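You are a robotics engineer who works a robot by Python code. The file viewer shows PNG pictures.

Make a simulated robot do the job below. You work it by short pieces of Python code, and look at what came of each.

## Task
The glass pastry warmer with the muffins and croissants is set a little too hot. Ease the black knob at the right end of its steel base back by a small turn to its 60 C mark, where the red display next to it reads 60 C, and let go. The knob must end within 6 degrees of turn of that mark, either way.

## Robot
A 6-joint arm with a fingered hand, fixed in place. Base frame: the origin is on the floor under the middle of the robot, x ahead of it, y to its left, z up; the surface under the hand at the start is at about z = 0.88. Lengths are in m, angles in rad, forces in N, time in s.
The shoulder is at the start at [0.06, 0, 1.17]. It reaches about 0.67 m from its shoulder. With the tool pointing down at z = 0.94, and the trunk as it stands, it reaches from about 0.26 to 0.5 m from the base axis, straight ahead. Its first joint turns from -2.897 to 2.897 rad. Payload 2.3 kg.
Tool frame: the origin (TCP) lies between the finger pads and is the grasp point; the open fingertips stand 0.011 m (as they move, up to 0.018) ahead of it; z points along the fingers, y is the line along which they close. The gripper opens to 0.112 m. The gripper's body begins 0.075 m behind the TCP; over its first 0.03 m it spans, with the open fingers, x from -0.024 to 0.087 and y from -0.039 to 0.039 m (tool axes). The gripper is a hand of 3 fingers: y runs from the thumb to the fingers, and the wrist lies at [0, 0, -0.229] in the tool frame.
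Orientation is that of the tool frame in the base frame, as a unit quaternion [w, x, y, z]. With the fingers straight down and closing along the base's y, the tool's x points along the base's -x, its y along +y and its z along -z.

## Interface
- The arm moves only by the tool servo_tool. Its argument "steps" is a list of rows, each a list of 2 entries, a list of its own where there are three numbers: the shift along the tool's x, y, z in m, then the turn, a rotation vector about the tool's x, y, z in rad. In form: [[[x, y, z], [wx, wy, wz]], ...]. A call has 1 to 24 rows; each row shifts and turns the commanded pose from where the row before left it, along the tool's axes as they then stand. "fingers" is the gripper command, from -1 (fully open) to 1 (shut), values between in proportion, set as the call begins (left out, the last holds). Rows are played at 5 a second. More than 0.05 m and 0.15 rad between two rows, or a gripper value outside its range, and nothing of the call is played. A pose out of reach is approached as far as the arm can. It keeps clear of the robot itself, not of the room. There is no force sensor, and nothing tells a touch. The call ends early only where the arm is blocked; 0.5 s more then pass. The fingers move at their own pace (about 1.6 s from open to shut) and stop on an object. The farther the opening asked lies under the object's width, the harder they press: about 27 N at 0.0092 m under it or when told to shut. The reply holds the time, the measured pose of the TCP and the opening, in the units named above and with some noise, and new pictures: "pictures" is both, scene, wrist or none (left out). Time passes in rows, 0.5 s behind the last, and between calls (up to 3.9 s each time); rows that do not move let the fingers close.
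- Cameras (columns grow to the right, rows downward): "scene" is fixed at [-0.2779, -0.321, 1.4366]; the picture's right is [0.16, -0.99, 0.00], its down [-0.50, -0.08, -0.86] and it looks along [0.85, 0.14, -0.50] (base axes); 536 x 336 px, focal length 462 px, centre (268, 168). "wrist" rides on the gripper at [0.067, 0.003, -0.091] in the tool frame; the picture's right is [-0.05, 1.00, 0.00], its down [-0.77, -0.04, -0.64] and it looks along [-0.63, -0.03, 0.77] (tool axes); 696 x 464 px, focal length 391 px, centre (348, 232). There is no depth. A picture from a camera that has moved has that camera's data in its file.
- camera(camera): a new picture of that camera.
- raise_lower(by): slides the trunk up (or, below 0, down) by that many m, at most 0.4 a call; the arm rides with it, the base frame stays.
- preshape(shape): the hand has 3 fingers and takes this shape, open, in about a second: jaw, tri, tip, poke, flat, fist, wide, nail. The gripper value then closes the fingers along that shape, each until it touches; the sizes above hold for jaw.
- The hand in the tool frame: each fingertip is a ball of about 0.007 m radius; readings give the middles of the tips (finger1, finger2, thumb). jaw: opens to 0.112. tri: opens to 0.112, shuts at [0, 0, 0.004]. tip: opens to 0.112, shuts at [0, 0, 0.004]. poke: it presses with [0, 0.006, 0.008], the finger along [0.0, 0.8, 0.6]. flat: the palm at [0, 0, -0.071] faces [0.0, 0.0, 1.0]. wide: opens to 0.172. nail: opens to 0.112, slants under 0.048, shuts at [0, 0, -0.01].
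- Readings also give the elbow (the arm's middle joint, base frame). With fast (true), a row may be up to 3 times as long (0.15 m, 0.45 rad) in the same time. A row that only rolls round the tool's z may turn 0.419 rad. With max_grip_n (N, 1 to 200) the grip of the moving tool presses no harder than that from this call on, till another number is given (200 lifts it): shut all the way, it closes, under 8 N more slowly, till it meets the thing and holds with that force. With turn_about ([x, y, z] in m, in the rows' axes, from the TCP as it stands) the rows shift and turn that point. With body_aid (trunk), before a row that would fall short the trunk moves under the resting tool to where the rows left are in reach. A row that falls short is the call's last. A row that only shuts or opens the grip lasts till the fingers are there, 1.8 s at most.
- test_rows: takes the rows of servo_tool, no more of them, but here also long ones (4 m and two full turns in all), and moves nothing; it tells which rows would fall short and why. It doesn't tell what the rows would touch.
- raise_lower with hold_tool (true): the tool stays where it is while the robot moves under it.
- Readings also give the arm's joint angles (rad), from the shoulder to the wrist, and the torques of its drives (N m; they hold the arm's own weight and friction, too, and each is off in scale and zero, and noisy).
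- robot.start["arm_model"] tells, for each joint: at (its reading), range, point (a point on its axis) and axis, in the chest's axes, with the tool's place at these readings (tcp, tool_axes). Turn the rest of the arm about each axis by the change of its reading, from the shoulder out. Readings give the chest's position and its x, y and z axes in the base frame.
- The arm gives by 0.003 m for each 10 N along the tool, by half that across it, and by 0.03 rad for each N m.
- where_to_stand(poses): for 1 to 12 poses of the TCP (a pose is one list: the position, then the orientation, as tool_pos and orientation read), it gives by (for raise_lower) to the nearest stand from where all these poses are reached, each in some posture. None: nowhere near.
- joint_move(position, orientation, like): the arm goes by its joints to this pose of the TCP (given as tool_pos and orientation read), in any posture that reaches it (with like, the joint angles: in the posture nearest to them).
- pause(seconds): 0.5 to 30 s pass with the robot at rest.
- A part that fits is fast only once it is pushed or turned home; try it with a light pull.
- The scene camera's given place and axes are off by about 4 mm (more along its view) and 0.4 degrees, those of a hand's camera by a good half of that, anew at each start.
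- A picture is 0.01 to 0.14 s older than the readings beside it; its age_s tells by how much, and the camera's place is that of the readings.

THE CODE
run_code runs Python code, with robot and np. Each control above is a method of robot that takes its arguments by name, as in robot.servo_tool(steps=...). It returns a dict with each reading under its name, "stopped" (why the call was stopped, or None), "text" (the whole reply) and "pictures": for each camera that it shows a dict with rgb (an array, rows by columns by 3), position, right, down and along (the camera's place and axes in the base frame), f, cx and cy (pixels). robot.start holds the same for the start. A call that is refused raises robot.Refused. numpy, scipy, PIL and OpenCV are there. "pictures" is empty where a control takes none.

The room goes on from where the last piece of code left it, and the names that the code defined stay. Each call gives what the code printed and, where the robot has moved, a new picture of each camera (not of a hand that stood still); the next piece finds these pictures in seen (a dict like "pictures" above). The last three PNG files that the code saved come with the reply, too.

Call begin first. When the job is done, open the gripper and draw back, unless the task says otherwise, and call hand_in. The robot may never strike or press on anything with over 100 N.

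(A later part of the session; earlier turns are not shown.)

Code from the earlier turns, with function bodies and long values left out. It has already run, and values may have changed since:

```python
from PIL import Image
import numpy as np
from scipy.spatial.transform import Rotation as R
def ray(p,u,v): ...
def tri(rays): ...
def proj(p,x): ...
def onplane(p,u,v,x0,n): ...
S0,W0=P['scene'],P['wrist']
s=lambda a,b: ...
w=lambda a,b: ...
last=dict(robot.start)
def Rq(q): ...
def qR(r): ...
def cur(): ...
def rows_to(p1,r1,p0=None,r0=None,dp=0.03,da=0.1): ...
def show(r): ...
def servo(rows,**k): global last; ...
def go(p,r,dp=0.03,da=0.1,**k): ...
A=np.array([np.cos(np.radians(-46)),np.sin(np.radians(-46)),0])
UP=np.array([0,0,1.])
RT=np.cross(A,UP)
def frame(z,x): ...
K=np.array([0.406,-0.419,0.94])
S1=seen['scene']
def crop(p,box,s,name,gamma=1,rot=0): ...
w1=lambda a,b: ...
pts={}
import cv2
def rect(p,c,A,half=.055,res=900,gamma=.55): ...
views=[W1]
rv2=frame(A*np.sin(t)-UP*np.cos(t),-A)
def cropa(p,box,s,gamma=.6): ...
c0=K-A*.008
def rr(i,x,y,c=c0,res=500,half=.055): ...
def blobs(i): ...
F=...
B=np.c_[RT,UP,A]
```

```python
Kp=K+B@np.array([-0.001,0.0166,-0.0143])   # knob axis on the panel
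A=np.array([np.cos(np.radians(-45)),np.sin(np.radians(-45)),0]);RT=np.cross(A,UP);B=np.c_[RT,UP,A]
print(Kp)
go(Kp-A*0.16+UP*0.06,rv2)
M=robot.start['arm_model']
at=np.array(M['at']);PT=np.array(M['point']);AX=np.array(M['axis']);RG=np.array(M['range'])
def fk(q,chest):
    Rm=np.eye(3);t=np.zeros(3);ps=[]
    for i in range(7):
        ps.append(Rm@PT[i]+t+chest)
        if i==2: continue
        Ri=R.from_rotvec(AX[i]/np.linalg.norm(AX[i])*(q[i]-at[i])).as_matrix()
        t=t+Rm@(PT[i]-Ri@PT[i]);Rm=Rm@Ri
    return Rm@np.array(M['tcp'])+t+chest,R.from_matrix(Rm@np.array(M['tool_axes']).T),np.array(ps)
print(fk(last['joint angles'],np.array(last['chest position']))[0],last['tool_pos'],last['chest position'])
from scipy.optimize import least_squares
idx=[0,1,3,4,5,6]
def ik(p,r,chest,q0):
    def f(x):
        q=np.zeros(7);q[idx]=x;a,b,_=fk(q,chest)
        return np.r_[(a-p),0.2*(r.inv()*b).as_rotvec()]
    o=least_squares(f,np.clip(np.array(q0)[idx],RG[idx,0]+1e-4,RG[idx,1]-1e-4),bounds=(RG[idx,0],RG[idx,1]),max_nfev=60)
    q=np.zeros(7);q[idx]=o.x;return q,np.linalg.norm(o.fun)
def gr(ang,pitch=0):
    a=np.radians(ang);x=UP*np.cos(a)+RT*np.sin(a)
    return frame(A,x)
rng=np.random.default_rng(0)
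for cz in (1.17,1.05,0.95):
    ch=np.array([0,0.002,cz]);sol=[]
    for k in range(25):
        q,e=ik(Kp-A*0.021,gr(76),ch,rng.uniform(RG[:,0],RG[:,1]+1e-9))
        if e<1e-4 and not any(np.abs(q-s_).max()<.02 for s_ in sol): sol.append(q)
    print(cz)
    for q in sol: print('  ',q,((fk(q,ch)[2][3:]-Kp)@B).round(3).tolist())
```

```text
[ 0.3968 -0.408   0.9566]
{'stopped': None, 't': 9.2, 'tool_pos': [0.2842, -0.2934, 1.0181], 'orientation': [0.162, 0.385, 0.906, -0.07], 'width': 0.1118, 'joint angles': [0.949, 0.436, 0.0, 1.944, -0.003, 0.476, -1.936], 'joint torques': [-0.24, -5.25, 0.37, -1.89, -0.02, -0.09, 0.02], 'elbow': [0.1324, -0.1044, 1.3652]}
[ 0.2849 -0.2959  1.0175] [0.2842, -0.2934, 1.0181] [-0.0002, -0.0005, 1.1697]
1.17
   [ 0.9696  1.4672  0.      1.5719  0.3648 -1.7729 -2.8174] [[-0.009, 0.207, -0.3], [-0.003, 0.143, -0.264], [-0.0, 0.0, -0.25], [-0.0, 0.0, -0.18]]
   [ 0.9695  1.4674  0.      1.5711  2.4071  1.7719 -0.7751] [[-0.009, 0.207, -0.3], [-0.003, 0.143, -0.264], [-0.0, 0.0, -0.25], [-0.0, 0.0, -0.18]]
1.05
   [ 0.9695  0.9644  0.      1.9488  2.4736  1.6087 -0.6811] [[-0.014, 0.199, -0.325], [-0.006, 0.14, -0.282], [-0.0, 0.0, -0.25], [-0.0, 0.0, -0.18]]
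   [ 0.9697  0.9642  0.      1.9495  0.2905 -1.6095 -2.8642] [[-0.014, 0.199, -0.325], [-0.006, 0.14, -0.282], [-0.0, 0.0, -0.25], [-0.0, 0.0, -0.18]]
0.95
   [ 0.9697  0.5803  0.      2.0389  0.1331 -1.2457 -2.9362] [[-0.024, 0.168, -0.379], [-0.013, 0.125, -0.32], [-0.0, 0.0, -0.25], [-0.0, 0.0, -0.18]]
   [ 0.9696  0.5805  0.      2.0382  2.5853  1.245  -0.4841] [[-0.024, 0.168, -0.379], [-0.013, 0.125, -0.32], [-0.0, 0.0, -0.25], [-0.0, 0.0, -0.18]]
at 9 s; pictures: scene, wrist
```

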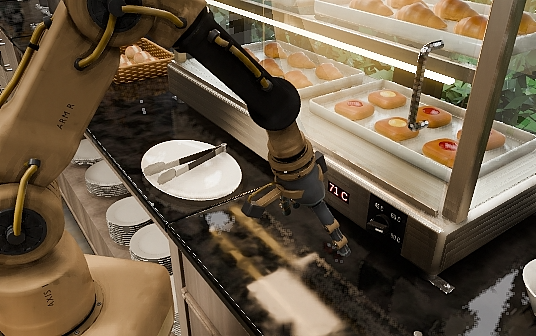

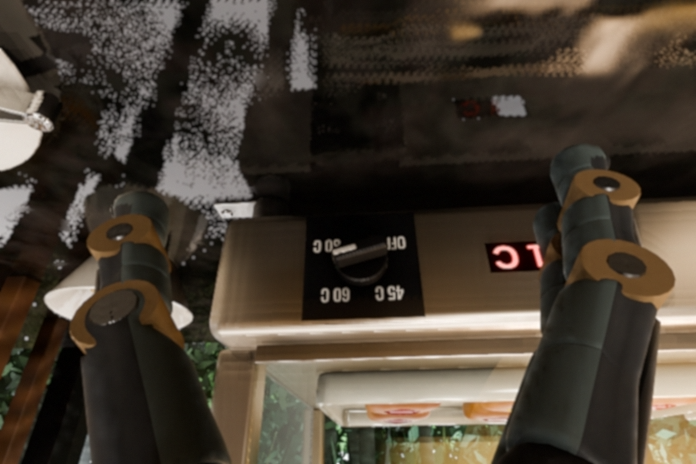

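```python
ims=[]
for i in range(6):
    last=robot.pause(seconds=2)
    p=robot.camera(camera='scene')['pictures']['scene'];ims.append(cropa(p,(320,175,410,250),4,.8))
Image.fromarray(np.vstack([np.hstack(ims[:3]),np.hstack(ims[3:])])).save('a.png')
ch=np.array(last['chest position']);q0=np.array(last['joint angles'])
ppre=Kp-A*0.10+UP*0.04
q1,e=ik(ppre,gr(76),ch,[0.97,1.4,0,1.6,2.4,1.77,-0.77]);print(q1,e)
for a in np.linspace(0,1,11):
    p,r,ps=fk(q0+(q1-q0)*a,ch)
    print(round(a,1),(p-Kp)@B,r.apply([0,0,1])@B,r.apply([1,0,0])@B,(ps[5]-Kp)@B)
```

```text
[ 1.0327  1.2709  0.      2.126   2.0498  2.2934 -1.1448] 1.6698548114365847e-09
0.0 [-0.0003  0.0611 -0.1586] [ 0.0093 -0.9379  0.3468] [-0.02   -0.347  -0.9377] [-0.0023  0.2757 -0.2379]
0.1 [-0.0391  0.0256 -0.202 ] [-0.1721 -0.9733  0.152 ] [-0.3618 -0.0811 -0.9287] [ 0.0003  0.2483 -0.2368]
0.2 [-0.0872  0.0108 -0.2352] [-0.3923 -0.9198  0.0136] [-0.5988  0.2441 -0.7628] [ 0.0026  0.2212 -0.2383]
0.3 [-0.1359  0.0141 -0.2511] [-0.6129 -0.7892 -0.039 ] [-0.6847  0.5551 -0.4723] [ 0.0043  0.1946 -0.2422]
0.4 [-0.1761  0.0296 -0.2468] [-0.7938 -0.6082  0.0076] [-0.6045  0.7874 -0.1206] [ 0.0055  0.1687 -0.2486]
0.5 [-0.1997  0.0497 -0.2235] [-0.8996 -0.4112  0.1469] [-0.3771  0.9012  0.2135] [ 0.0062  0.1438 -0.2572]
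0.6 [-0.2011  0.0668 -0.1871] [-0.9062 -0.2326  0.3531] [-0.0504  0.8886  0.4559] [ 0.0062  0.12   -0.2679]
0.7 [-0.1784  0.0751 -0.1465] [-0.8045 -0.0982  0.5857] [0.3098 0.772  0.555 ] [ 0.0056  0.0976 -0.2806]
0.8 [-0.1334  0.0721 -0.1125] [-0.6022 -0.0201  0.7981] [0.6347 0.5944 0.4938] [ 0.0044  0.0767 -0.2951]
0.9 [-0.0712  0.0589 -0.0946] [-0.3224  0.0063  0.9466] [0.8666 0.4044 0.2924] [ 0.0025  0.0574 -0.3112]
1.0 [ 0.    0.04 -0.1 ] [0. 0. 1.] [ 0.9703  0.2419 -0.    ] [-0.      0.04   -0.3288]
at 21 s; pictures: scene, wrist, a.png
```

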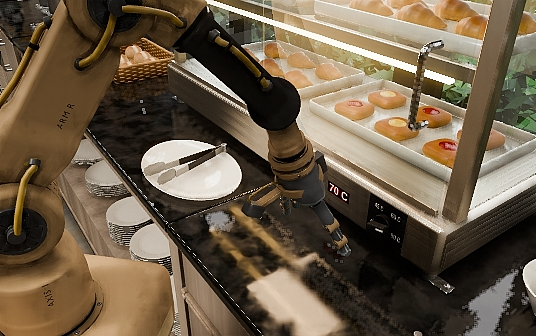

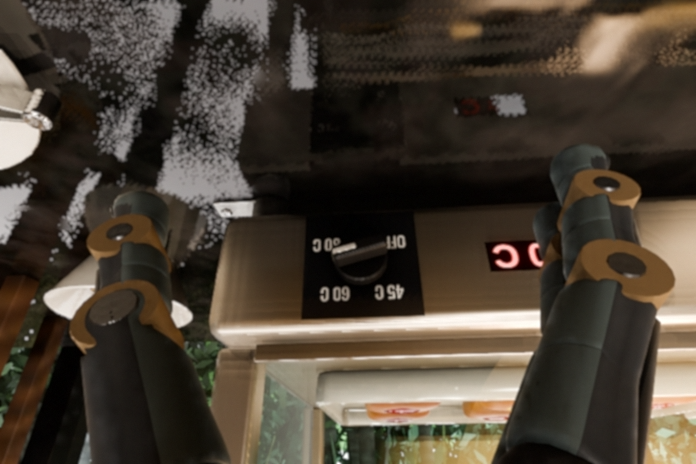

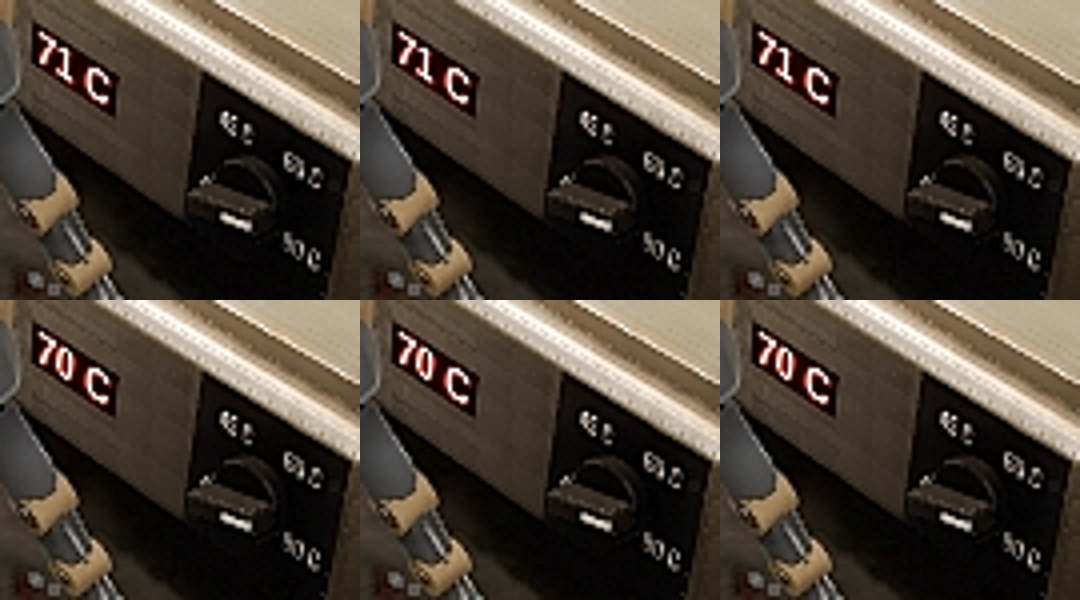

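```python
go(Kp-A*0.16+UP*0.11,rv2,fingers=0.25)
ch=np.array(last['chest position']);q0=np.array(last['joint angles'])
ppre=Kp-A*0.09+UP*0.04
q1,e=ik(ppre,gr(76),ch,q1);print(q1,e)
def jrows(q0,q1,n,ch):
    rows=[];p0,r0,_=fk(q0,ch)
    for a in np.linspace(0,1,n+1)[1:]:
        p,r,ps=fk(q0+(q1-q0)*a,ch)
        rows.append([r0.inv().apply(p-p0).tolist(),(r0.inv()*r).as_rotvec().tolist()]);p0,r0=p,r
    return rows
rows=jrows(q0,q1,24,ch)
print(max(np.linalg.norm(a) for a,b in rows),max(np.linalg.norm(b) for a,b in rows))
for a in np.linspace(0,1,11): print((fk(q0+(q1-q0)*a,ch)[0]-Kp)@B)
print(robot.test_rows(steps=rows)['text'])
```

```text
{'stopped': None, 't': 22.1, 'tool_pos': [0.2821, -0.295, 1.0679], 'orientation': [0.161, 0.386, 0.906, -0.067], 'width': 0.0726, 'joint angles': [0.96, 0.332, 0.0, 1.843, -0.093, 0.726, -1.979], 'joint torques': [-0.21, -4.34, 0.45, -1.88, 0.02, -0.14, 0.03], 'elbow': [0.1173, -0.0832, 1.3763]}
[ 1.0212  1.2669  0.      2.0835  2.1123  2.2188 -1.0824] 8.39921195614316e-11
0.03173752728160783 0.18933393371459717
[ 0.0021  0.109  -0.1583]
[-0.0445  0.0716 -0.1922]
[-0.0959  0.0552 -0.2173]
[-0.144   0.0567 -0.2277]
[-0.181   0.0697 -0.2204]
[-0.2004  0.0861 -0.1968]
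[-0.1981  0.0981 -0.1623]
[-0.1732  0.1    -0.1252]
[-0.1281  0.0893 -0.0952]
[-0.0679  0.0677 -0.0813]
[ 0.    0.04 -0.09]
every row is in reach
fingertips at the last pose, as now bent (base frame): [[0.322, -0.36, 0.965], [0.336, -0.346, 0.96], [0.342, -0.338, 1.04]]
at 22 s; pictures: scene, wrist
```

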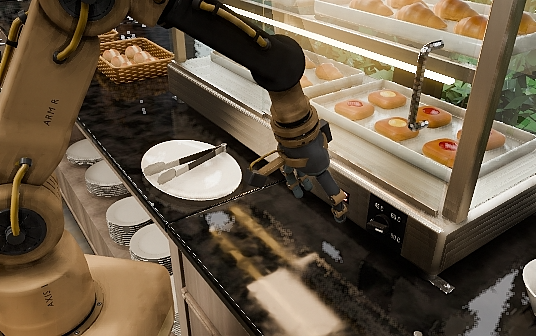

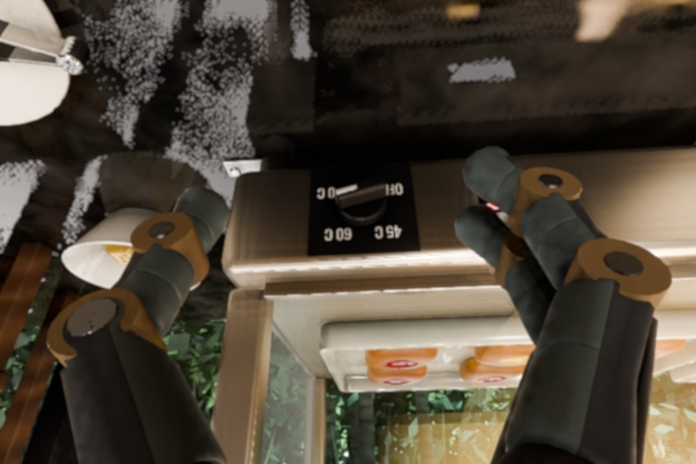

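```python
rows=jrows(q0,q1,40,ch)
servo(rows[:20]);servo(rows[20:]) if not last['stopped'] else None
p,r=cur();print((p-Kp)@B,np.degrees((gr(76).inv()*r).as_rotvec()),last['fingertips'])
```

```text
{'stopped': None, 't': 27.0, 'tool_pos': [0.3982, -0.1245, 1.0421], 'orientation': [-0.18, 0.795, 0.211, 0.54], 'width': 0.0413, 'joint angles': [0.991, 0.798, 0.0, 1.969, 1.011, 1.468, -1.534], 'joint torques': [0.36, -5.07, 0.4, -0.8, 0.23, 0.47, -0.04], 'elbow': [0.1621, -0.1541, 1.3052]}
{'stopped': None, 't': 31.5, 'tool_pos': [0.332, -0.342, 0.9964], 'orientation': [-0.189, 0.351, -0.615, 0.681], 'width': 0.0413, 'joint angles': [1.028, 1.267, 0.0, 2.086, 2.1, 2.217, -1.089], 'joint torques': [-0.27, -6.0, 0.31, -0.13, -0.07, 0.32, 0.01], 'elbow': [0.1755, -0.1983, 1.2087]}
[-0.0009  0.0398 -0.0925] [-0.0529 -0.2462 -0.2039] [[0.0101, 0.0284, 0.005], [-0.0091, 0.0284, 0.0045], [-0.0001, -0.0292, 0.0042]]
at 31 s; pictures: scene, wrist
```

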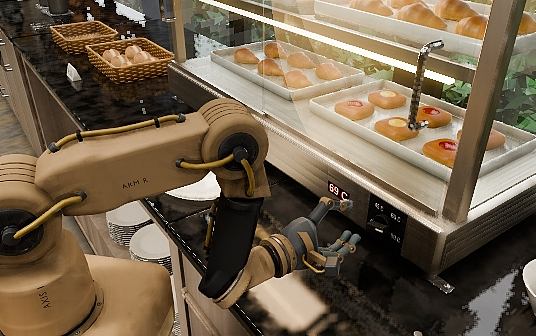

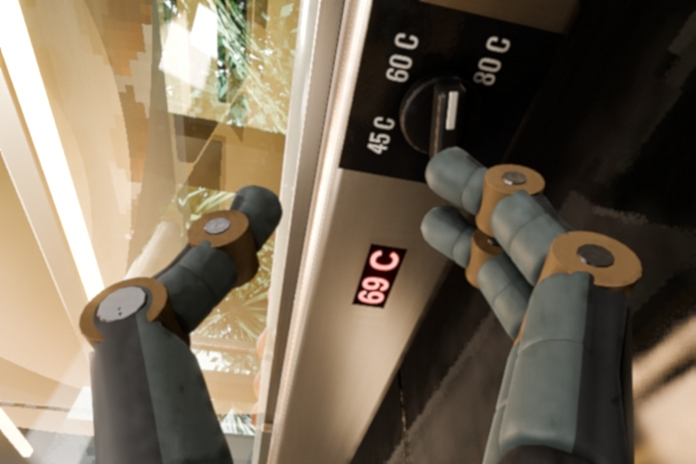

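```python
V5=seen['wrist'];S5=seen['scene']
# reflection of "80 C"'s 0 in views[3]
Image.fromarray(cropa(views[3],(270,50,430,180),6,.45)).save('c.png')
x=onplane(views[3],307,130,Kp,A);print(x,(x[2]+0.941)/2)
def marks(p,pts3,name,box=None,s=3):
    box=box or (0,0,p['rgb'].shape[1],p['rgb'].shape[0])
    im=cropa(p,box,s,.65).copy()
    for X in pts3:
        u,v=proj(p,X);cv2.circle(im,(int((u-box[0])*s),int((v-box[1])*s)),4,(0,255,0),1)
    Image.fromarray(im).save(name)
p,r=cur()
marks(V5,[pts[k] for k in F]+[Kp,Kp-A*.027]+[p+r.apply(f) for f in last['fingertips']],'a.png',(200,0,560,300))
ps=fk(last['joint angles'],np.array(last['chest position']))[2]
marks(S5,[pts[k] for k in F]+[p+r.apply(f) for f in last['fingertips']]+list(ps[3:])+[ps[5]-UP*.04,ps[5]-UP*.076],'b.png',(170,160,420,336),4)
```

```text
[ 0.3794 -0.4254  0.8228] 0.8818935038086517
at 31 s; pictures: c.png, a.png, b.png
```

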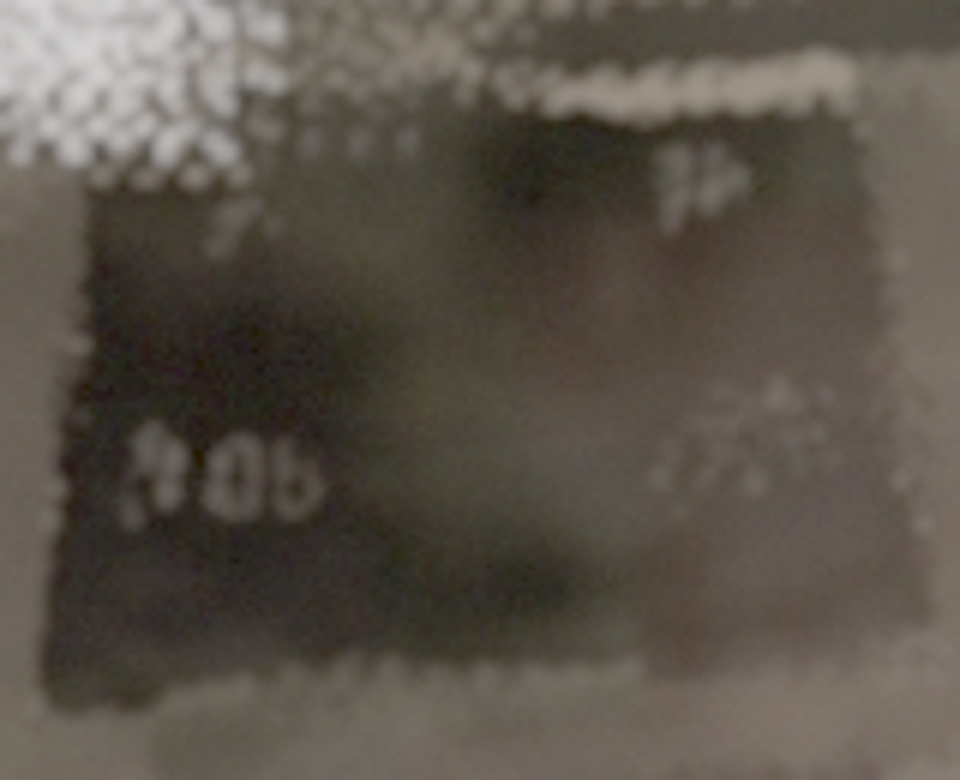

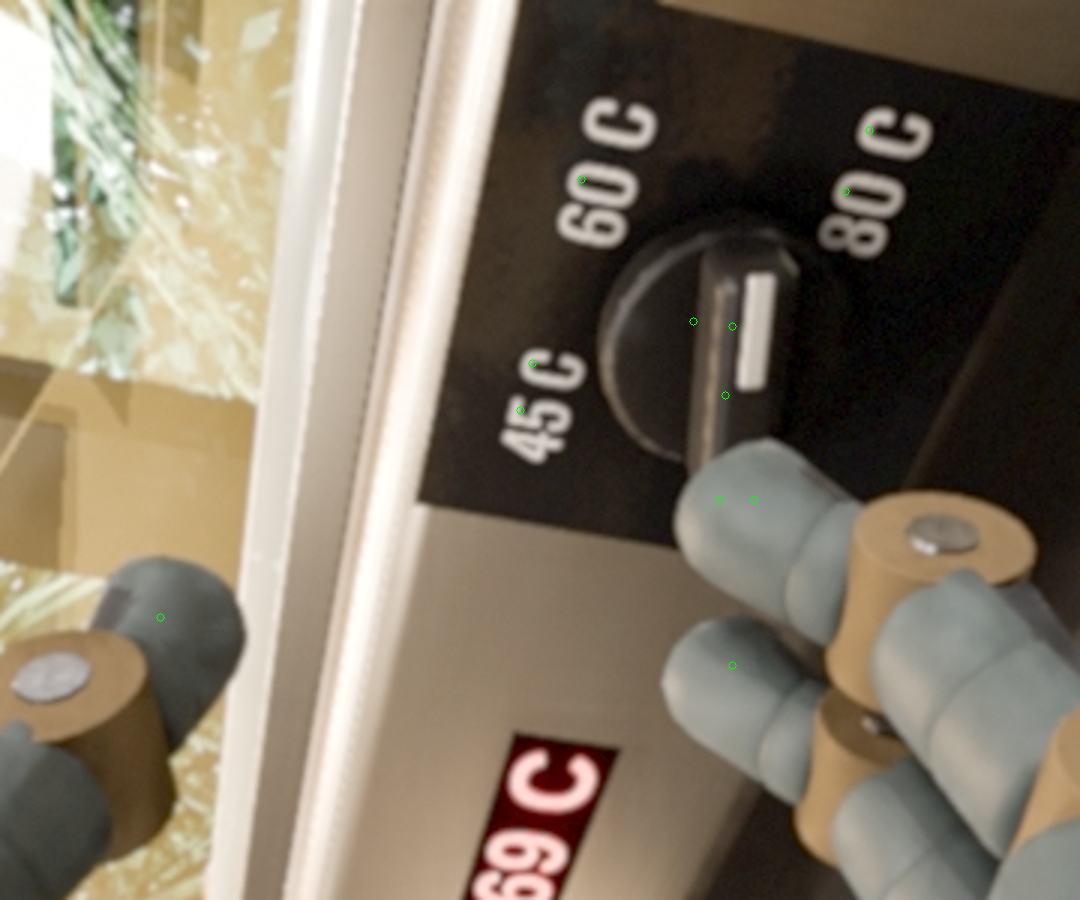

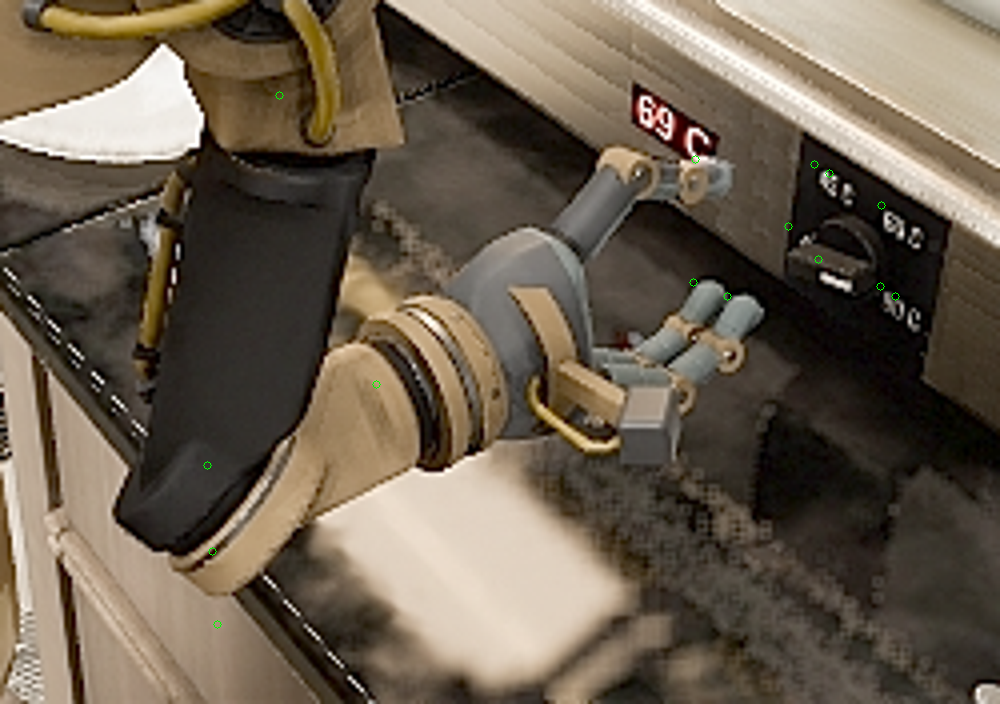

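```python
T5=cur()
rows=rows_to(Kp-A*0.062-UP*0.001,gr(76),dp=0.012)
print(robot.test_rows(steps=rows)['text'])
servo(rows,fingers=0.35)
last=robot.pause(seconds=0.5)
p,r=cur();print((p-Kp)@B,np.degrees((gr(76).inv()*r).as_rotvec()),last['fingertips'])
```

```text
every row is in reach
fingertips at the last pose, as now bent (base frame): [[0.344, -0.38, 0.931], [0.358, -0.367, 0.926], [0.36, -0.363, 0.984]]
{'stopped': None, 't': 32.8, 'tool_pos': [0.3527, -0.3649, 0.9566], 'orientation': [-0.188, 0.348, -0.614, 0.683], 'width': 0.0364, 'joint angles': [0.997, 1.447, 0.0, 1.78, 2.248, 2.037, -0.948], 'joint torques': [0.3, -6.5, 0.34, -0.32, 0.02, 0.32, 0.02], 'elbow': [0.1835, -0.1962, 1.1672]}
[ 0.0009  0.0003 -0.0619] [ 0.0028  0.169  -0.1703] [[0.0104, 0.0241, 0.0052], [-0.0103, 0.0254, 0.0047], [-0.0004, -0.0257, 0.0038]]
at 33 s; pictures: scene, wrist
```

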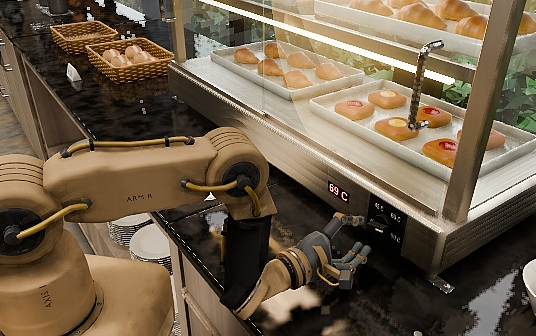

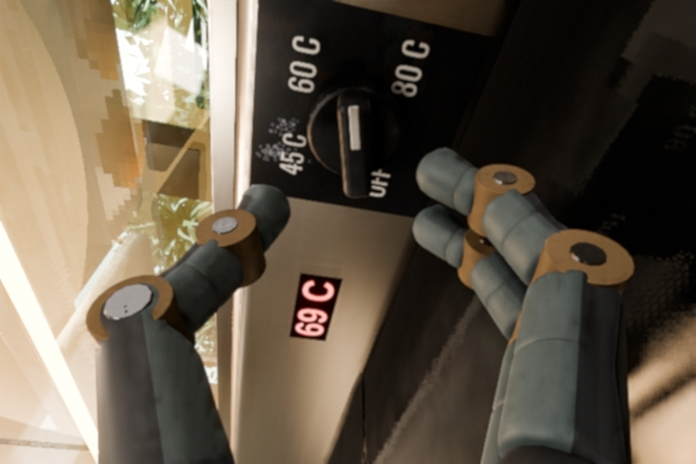

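```python
V6=seen['wrist'];T6=cur()
def blobs2(v,c,thr=110):
    im=rect(v,c,A,res=500,gamma=1).astype(float).mean(2)
    n,l,st,ce=cv2.connectedComponentsWithStats((im>thr).astype(np.uint8))
    return [(np.round(ce[k],1).tolist(),st[k].tolist()) for k in range(1,n) if 200<st[k,4]<4000]
for v in (V5,V6):
    print();[print('  ',b) for b in blobs2(v,Kp)]
Image.fromarray(np.hstack([rect(v,Kp,A,res=500) for v in (V5,V6)])).save('a.png')
marks(V6,[T6[0]+T6[1].apply(f) for f in last['fingertips']],'b.png',(220,20,520,280),4)
```

```text
([154.5, 157.6], [144, 135, 23, 47, 677])
   ([299.2, 157.0], [289, 135, 23, 45, 623])
   ([326.8, 157.3], [316, 135, 23, 45, 666])
   ([364.8, 157.4], [354, 135, 24, 46, 591])
   ([130.0, 158.0], [117, 136, 25, 45, 678])
   ([191.3, 157.4], [181, 136, 24, 45, 614])
   ([249.7, 296.2], [208, 277, 84, 38, 1499])
   ([90.3, 322.6], [49, 292, 72, 87, 2508])
   ([395.2, 334.7], [385, 315, 23, 44, 450])
   ([357.6, 336.2], [347, 316, 21, 42, 413])
   ([88.2, 458.3], [65, 440, 46, 34, 351])

   ([164.2, 154.3], [153, 128, 23, 53, 712])
   ([307.6, 156.5], [297, 135, 23, 44, 626])
   ([334.9, 156.8], [324, 135, 23, 45, 659])
   ([372.8, 156.4], [362, 135, 24, 45, 586])
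   ([139.6, 157.5], [127, 136, 25, 45, 652])
   ([200.8, 156.6], [190, 136, 25, 44, 602])
   ([247.5, 264.4], [205, 247, 87, 36, 1422])
   ([402.6, 333.7], [393, 313, 23, 43, 449])
   ([365.3, 335.0], [355, 314, 21, 43, 496])
   ([162.0, 339.7], [159, 323, 11, 34, 201])
   ([142.4, 340.2], [138, 326, 15, 31, 229])
   ([120.2, 344.0], [108, 329, 26, 30, 432])
   ([169.9, 422.9], [154, 411, 34, 29, 480])
   ([28.2, 472.6], [0, 445, 59, 55, 1975])
at 33 s; pictures: a.png, b.png
```

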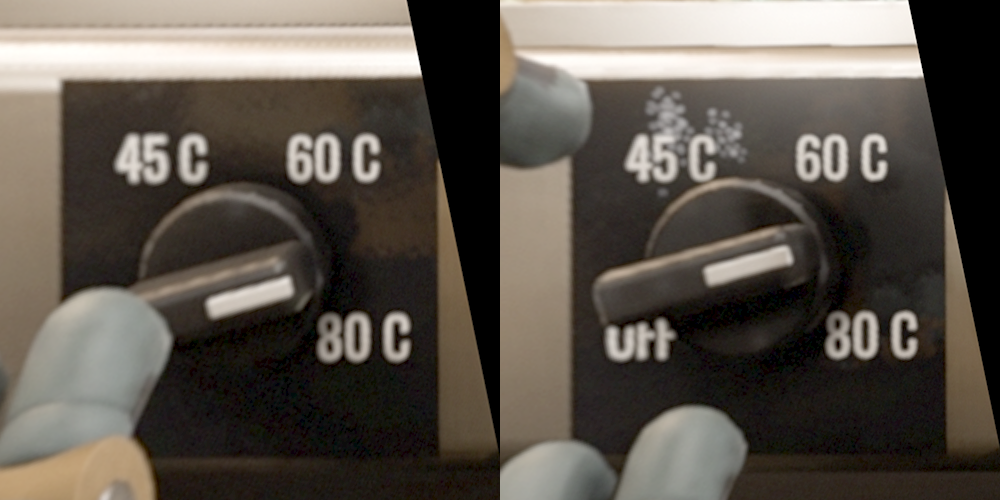

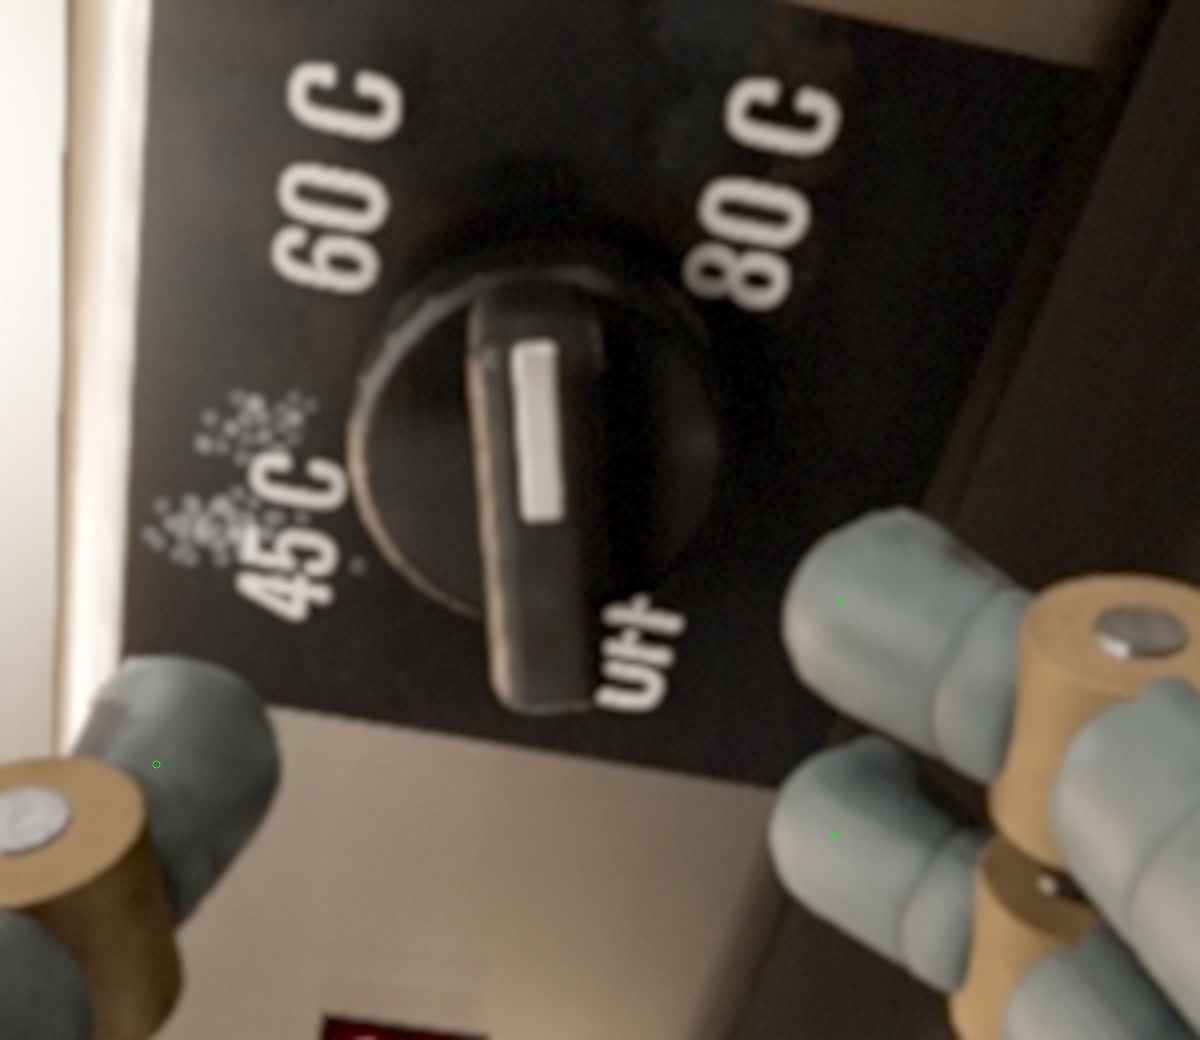

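```python
A0=np.array([np.cos(np.radians(-46)),np.sin(np.radians(-46)),0]);RT0=np.cross(A0,UP)
def px(v,c,rt,x,y,res=500,half=.055): return proj(v,c+rt*(-half+2*half*x/(res-1))+UP*(half-2*half*y/(res-1)))
VV=views[:4]+[V5,V6]
obs=[]
for n,l in F.items():
    for i,uv in enumerate(l): obs.append((n,i,px(VV[i],c0,RT0,*uv)))
G={'5':[(154.5,157.6),(164.2,157)],'C45':[(192.5,157.4),(202,156.6)],'0of60':[(326.8,157.3),(334.9,156.8)],'C80':[(396.3,335.5),(404,334.3)],'0of80':[(357.6,336.2),(365.3,335)],'mark':[(249.7,296.2),(247.5,264.4)]}
for n,l in G.items():
    for i,uv in enumerate(l): obs.append((n,4+i,px(VV[4+i],Kp,RT,*uv)))
names=list(F)
def fixcam(v,m,d=np.zeros(6)):
    C=np.c_[v['right'],v['down'],v['along']]
    C2=R.from_rotvec(d[3:]).as_matrix()@C@R.from_rotvec(m[3:6]).as_matrix()
    o=dict(v);o.update(position=v['position']+C@m[:3]+d[:3],right=C2[:,0],down=C2[:,1],along=C2[:,2]);return o
def res(x):
    m=x[:6];X=x[6:6+3*len(names)].reshape(-1,3);D=x[6+3*len(names):].reshape(-1,6)
    cs=[fixcam(v,m,d) for v,d in zip(VV,D)]
    e=[(proj(cs[i],X[names.index(n)])-uv)/0.4 for n,i,uv in obs]
    return np.r_[np.concatenate(e),m[:3]/.0025,m[3:]/.0045,(D[:,:3]/.0006).ravel(),(D[:,3:]/.002).ravel()]
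o=least_squares(res,np.r_[np.zeros(6),np.concatenate([pts[n] for n in names]),np.zeros(36)])
mm=o.x[:6];X=o.x[6:6+3*len(names)].reshape(-1,3);D=o.x[6+3*len(names):].reshape(-1,6)
print(o.cost,mm);print(D)
for n,x in zip(names,X): print(n,(x-Kp)@B)
V6c=fixcam(V6,mm,D[5])
marks(V6c,[T6[0]+T6[1].apply(f) for f in last['fingertips']]+list(X),'b.png',(220,20,520,280),4)
```

```text
8.051996113533015 [-0.0007 -0.0011  0.0005  0.0006 -0.003  -0.0017]
[[-0.0004 -0.0003  0.0004 -0.0007 -0.0002 -0.0008]
 [ 0.0001 -0.0001 -0.0005  0.0004  0.001  -0.0004]
 [ 0.0005  0.0001 -0.0005  0.0005 -0.0006  0.0011]
 [-0.0001  0.0002  0.0005 -0.0004  0.0001 -0.0002]
 [-0.0002 -0.0006  0.     -0.     -0.0002 -0.0012]
 [ 0.0001  0.0007  0.0001 -0.0001 -0.      0.0012]]
5 [-0.0194  0.0219  0.001 ]
C45 [-0.011   0.0219  0.0011]
0of60 [0.0184 0.0219 0.0011]
C80 [ 0.0336 -0.0174  0.0014]
0of80 [ 0.025  -0.0175  0.0014]
O [-0.0291 -0.0173  0.0007]
mark [ 0.0113  0.001  -0.0264]
at 33 s; pictures: b.png
```

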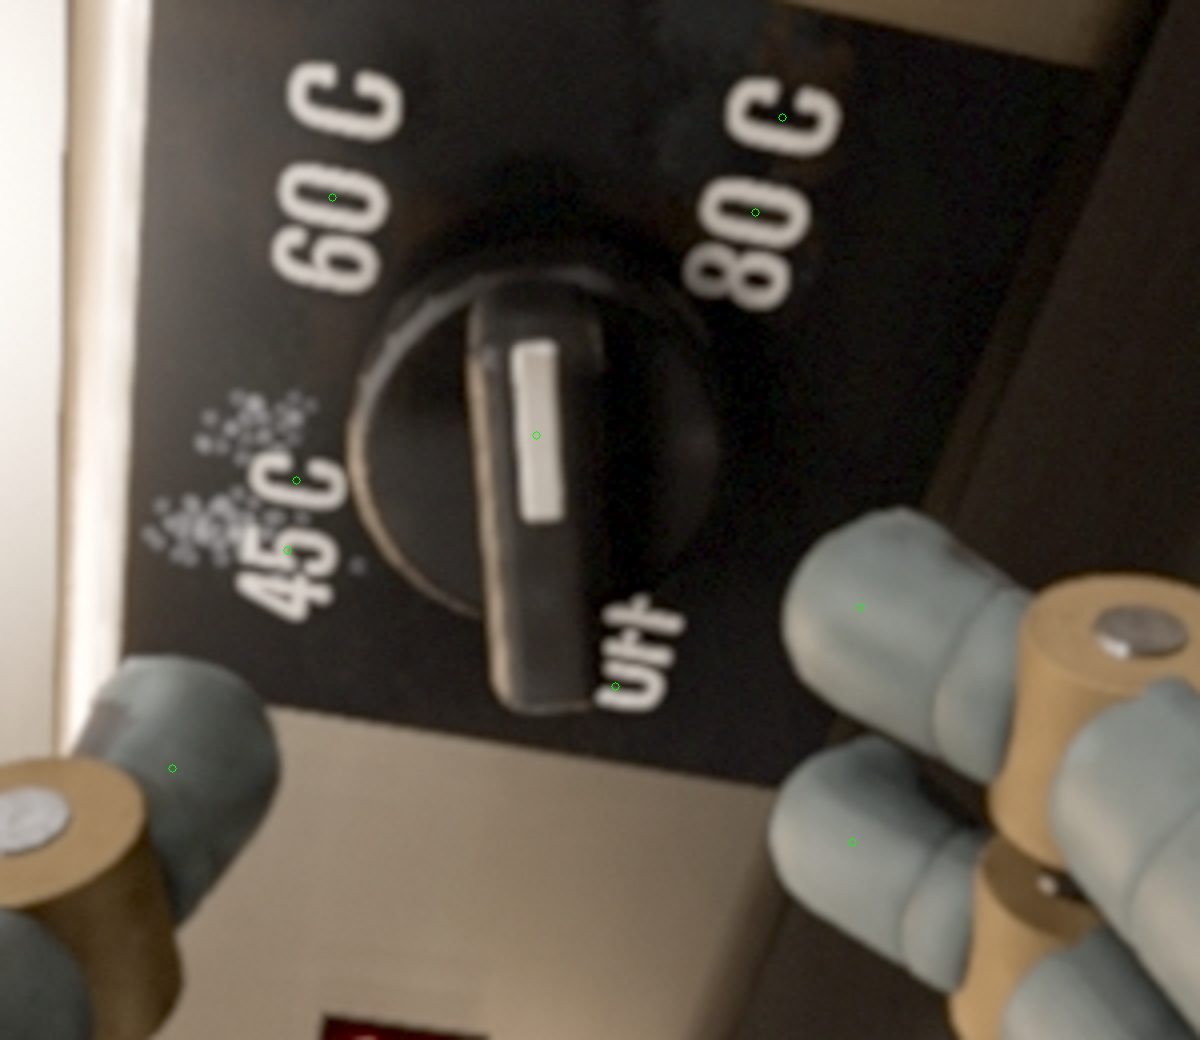

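```python
KC=Kp+B@np.array([0.001,-0.0016,0.0011])
cs=[fixcam(v,mm,d) for v,d in zip(VV,D)]
def ov(c,h,res=480,half=.035):
    im=rect(c,KC-A*h,A,half=half,res=res,gamma=.5).copy()
    k=(res-1)/(2*half);cv2.circle(im,(res//2,res//2),int(.02*k),(0,255,0),1);cv2.circle(im,(res//2,res//2),2,(0,255,0),1);return im
Image.fromarray(np.vstack([np.hstack([ov(cs[i],h) for i in (1,2,5)]) for h in (0.006,0.012)])).save('a.png')
Image.fromarray(np.hstack([ov(cs[i],0.0275) for i in (1,2,5)])).save('b.png')
def pointer(c,thr=None):
    res=700;half=.035
    im=rect(c,KC-A*.0275,A,half=half,res=res,gamma=1).astype(float).mean(2)
    g=np.linspace(-half,half,res);Xg,Yg=np.meshgrid(g,-g)
    inner=np.hypot(Xg,Yg)<.022
    n,l,st,ce=cv2.connectedComponentsWithStats(((im>(thr or 120))&inner).astype(np.uint8))
    out=[]
    for k in range(1,n):
        if st[k,4]<3000: continue
        P_=np.c_[Xg[l==k],Yg[l==k]];m=P_.mean(0);w_,v_=np.linalg.eigh(np.cov(P_.T));d=v_[:,1]*np.sign(v_[:,1]@m)
        out.append((round(np.degrees(np.arctan2(*d)),1),round(np.degrees(np.arctan2(*m)),1),m.round(4),np.sqrt(12*w_).round(4)))
    return out
for c in cs: print(pointer(c))
```

```text
[(np.float64(75.4), np.float64(75.8), array([0.0102, 0.0026]), array([0.0033, 0.0152]))]
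[(np.float64(74.6), np.float64(76.0), array([0.0104, 0.0026]), array([0.0035, 0.0159]))]
[(np.float64(74.5), np.float64(75.5), array([0.0104, 0.0027]), array([0.0034, 0.0151]))]
[(np.float64(75.1), np.float64(76.0), array([0.0104, 0.0026]), array([0.0032, 0.0153]))]
[(np.float64(74.7), np.float64(75.5), array([0.0102, 0.0026]), array([0.0032, 0.0155]))]
[(np.float64(74.6), np.float64(75.7), array([0.0102, 0.0026]), array([0.0029, 0.0154]))]
at 33 s; pictures: a.png, b.png
```

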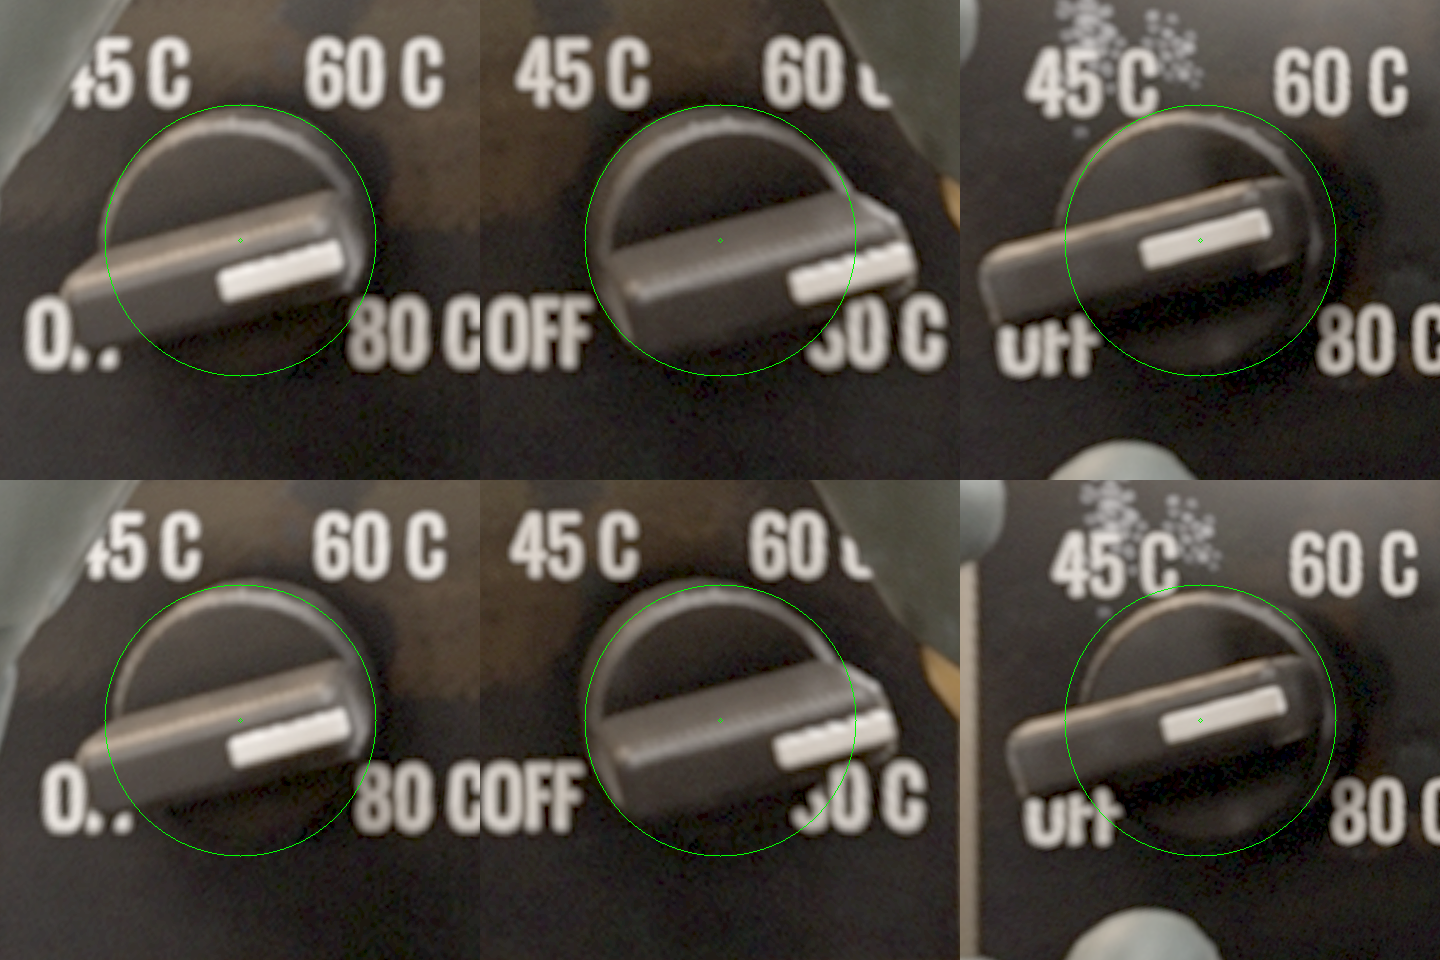

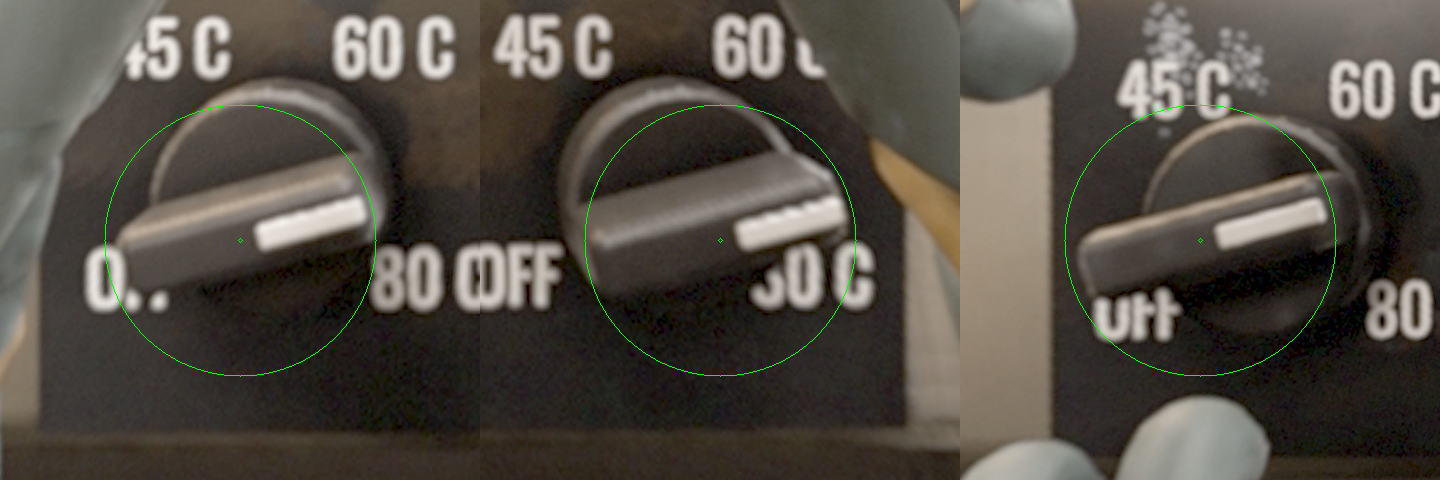

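```python
def st():
    p,r=cur();x=r.apply([1,0,0])
    print('pos',(p-KC)@B,'z',r.apply([0,0,1])@B,'roll',round(np.degrees(np.arctan2(x@RT,x@UP)),1),last['fingertips'])
def avg(n=4):
    global last
    ps=[];rs=[]
    for i in range(n):
        o=robot.camera(camera='wrist');ps.append(o['tool_pos']);rs.append(Rq(o['orientation']))
    last=dict(o);last['tool_pos']=np.mean(ps,0).tolist();last['orientation']=qR(R.concatenate(rs).mean())
avg();st()
go(KC-A*0.036,gr(75),dp=0.008);avg();st()
go(KC-A*0.0252,gr(75),dp=0.004);avg();st()
```

```text
Traceback (most recent call last):
  File "code20", line 11, in <module>
    avg();st()
    ~~~^^
  File "code20", line 9, in avg
    o=robot.camera(camera='wrist');ps.append(o['tool_pos']);rs.append(Rq(o['orientation']))
                                             ~^^^^^^^^^^^^
KeyError: 'tool_pos'
at 33 s; pictures: none, as the robot has not moved
```

```python
def avg(n=3):
    global last
    ps=[];rs=[]
    for i in range(n):
        o=robot.pause(seconds=0.5);ps.append(o['tool_pos']);rs.append(Rq(o['orientation']))
    last=dict(o);last['tool_pos']=np.mean(ps,0).tolist();last['orientation']=qR(R.concatenate(rs).mean())
avg();st()
go(KC-A*0.036,gr(75),dp=0.008);avg();st()
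go(KC-A*0.0252,gr(75),dp=0.004);avg();st()
```

```text
pos [-0.0001  0.002  -0.063 ] z [0.0012 0.0037 1.    ] roll 75.8 [[0.0104, 0.0241, 0.0052], [-0.0103, 0.0254, 0.0047], [-0.0004, -0.0257, 0.0038]]
{'stopped': None, 't': 36.1, 'tool_pos': [0.3716, -0.3836, 0.9538], 'orientation': [-0.185, 0.35, -0.615, 0.682], 'width': 0.0364, 'joint angles': [0.976, 1.466, 0.0, 1.639, 2.363, 1.857, -0.838], 'joint torques': [0.26, -6.63, 0.38, -0.68, 0.02, 0.33, 0.01], 'elbow': [0.1906, -0.1911, 1.1648]}
pos [-0.0004 -0.0012 -0.0363] z [ 0.0031 -0.0014  1.    ] roll 75.5 [[0.0104, 0.0241, 0.0052], [-0.0103, 0.0254, 0.0047], [-0.0004, -0.0257, 0.0038]]
{'stopped': None, 't': 38.5, 'tool_pos': [0.3791, -0.3917, 0.9558], 'orientation': [-0.18, 0.355, -0.612, 0.683], 'width': 0.0364, 'joint angles': [0.97, 1.471, 0.0, 1.578, 2.4, 1.787, -0.806], 'joint torques': [-0.29, -6.79, 0.38, -0.64, -0.03, 0.4, -0.02], 'elbow': [0.1925, -0.1878, 1.1646]}
pos [ 0.      0.0009 -0.0254] z [ 0.0021 -0.0017  1.    ] roll 74.6 [[0.0104, 0.0241, 0.0052], [-0.0103, 0.0254, 0.0047], [-0.0004, -0.0257, 0.0038]]
at 40 s; pictures: scene, wrist
```

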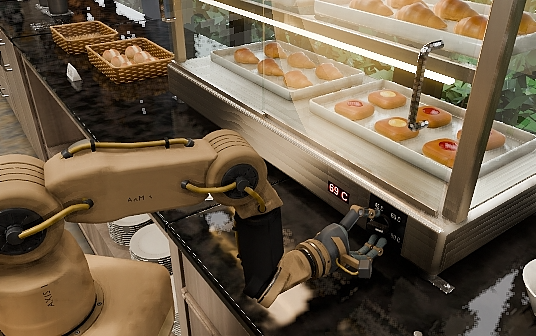

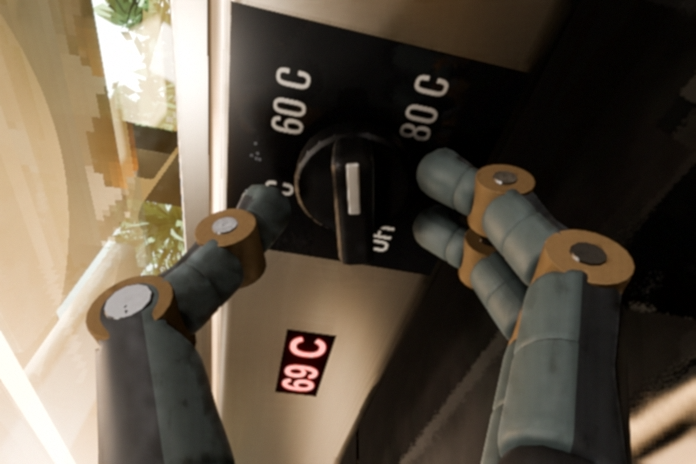

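```python
print(pointer(fixcam(seen['wrist'],mm)))
Z=[[0,0,0],[0,0,0]]
servo([Z]*6,fingers=1,max_grip_n=12);avg(2);st()
c=fixcam(robot.camera(camera='wrist')['pictures']['wrist'],mm);print(pointer(c))
Image.fromarray(cropa(c,(220,50,520,310),3)).save('a.png')
```

```text
[(np.float64(76.9), np.float64(75.8), array([0.0113, 0.0028]), array([0.0023, 0.0157]))]
{'stopped': None, 't': 42.6, 'tool_pos': [0.3791, -0.3919, 0.9557], 'orientation': [-0.18, 0.355, -0.612, 0.683], 'width': 0.0064, 'joint angles': [0.97, 1.471, 0.0, 1.58, 2.402, 1.787, -0.806], 'joint torques': [-0.08, -6.74, 0.29, -1.15, -0.08, 0.48, -0.05], 'elbow': [0.1925, -0.1878, 1.1646]}
pos [ 0.0001  0.0007 -0.025 ] z [ 0.0021 -0.0017  1.    ] roll 74.6 [[0.0098, 0.0095, 0.0044], [-0.0097, 0.0104, 0.0034], [0.0003, -0.0096, 0.0025]]
[]
at 44 s; pictures: scene, wrist, a.png
```

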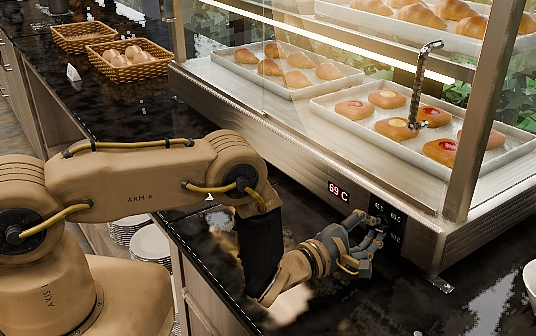

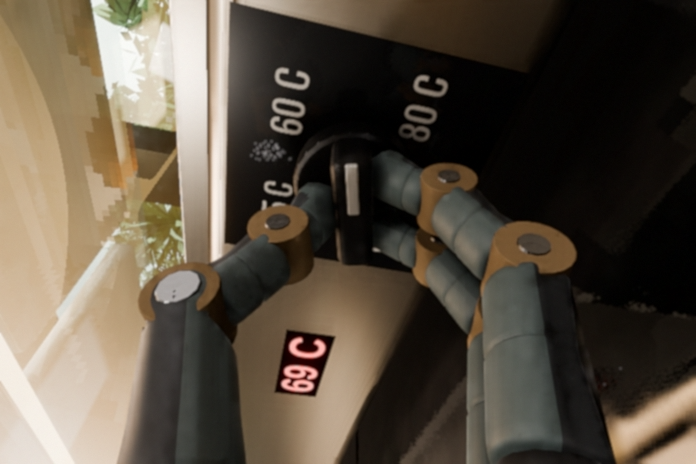

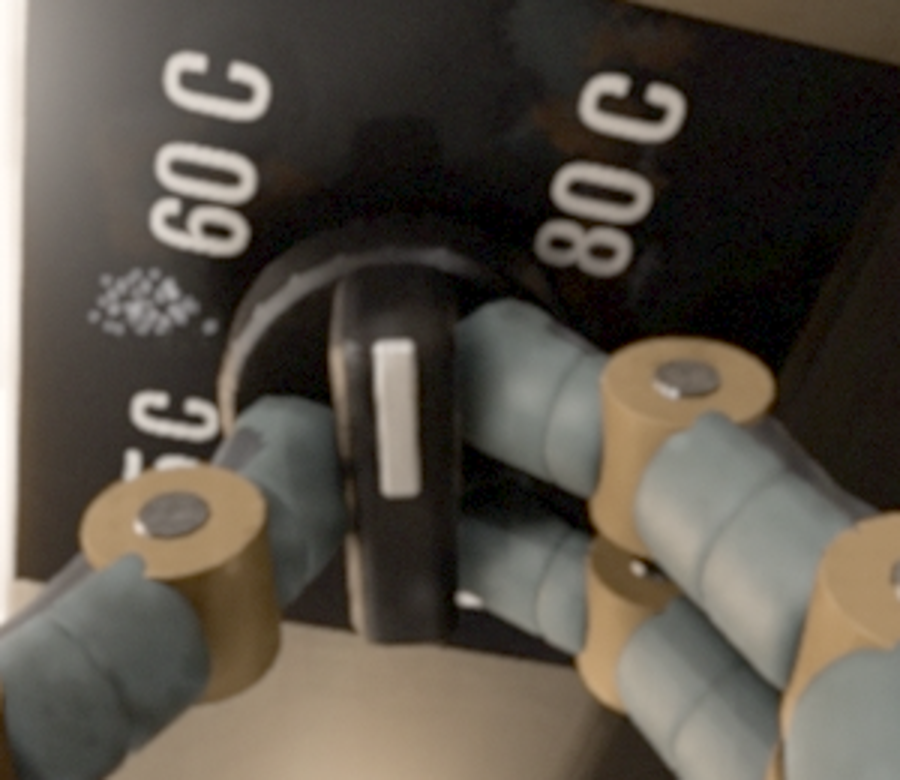

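```python
servo([[[0,0,0],[0,0,-np.radians(2.5)]]]*8);avg(1);st()
c=fixcam(robot.camera(camera='wrist')['pictures']['wrist'],mm);print(pointer(c,80))
Image.fromarray(np.hstack([ov(c,0.0275,res=600,half=.045),ov(c,0,res=600,half=.045)])).save('a.png')
```

```text
{'stopped': None, 't': 45.6, 'tool_pos': [0.379, -0.3919, 0.9554], 'orientation': [-0.059, 0.456, -0.542, 0.704], 'width': 0.0062, 'joint angles': [0.969, 1.47, 0.0, 1.581, 2.405, 1.782, -1.154], 'joint torques': [-0.46, -7.06, 0.46, -0.94, -0.11, 0.4, -0.1], 'elbow': [0.191, -0.1898, 1.1618]}
pos [ 0.0001  0.0005 -0.0251] z [ 0.0023 -0.0026  1.    ] roll 54.7 [[0.0108, 0.01, 0.0054], [-0.0097, 0.0104, 0.0034], [0.0003, -0.0096, 0.0025]]
[(np.float64(-103.5), np.float64(-31.0), array([-0.0091,  0.0151]), array([0.0082, 0.0117])), (np.float64(56.4), np.float64(56.0), array([0.009 , 0.0061]), array([0.003 , 0.0158])), (np.float64(-156.3), np.float64(114.8), array([ 0.0171, -0.0079]), array([0.006 , 0.0192]))]
at 46 s; pictures: scene, wrist, a.png
```

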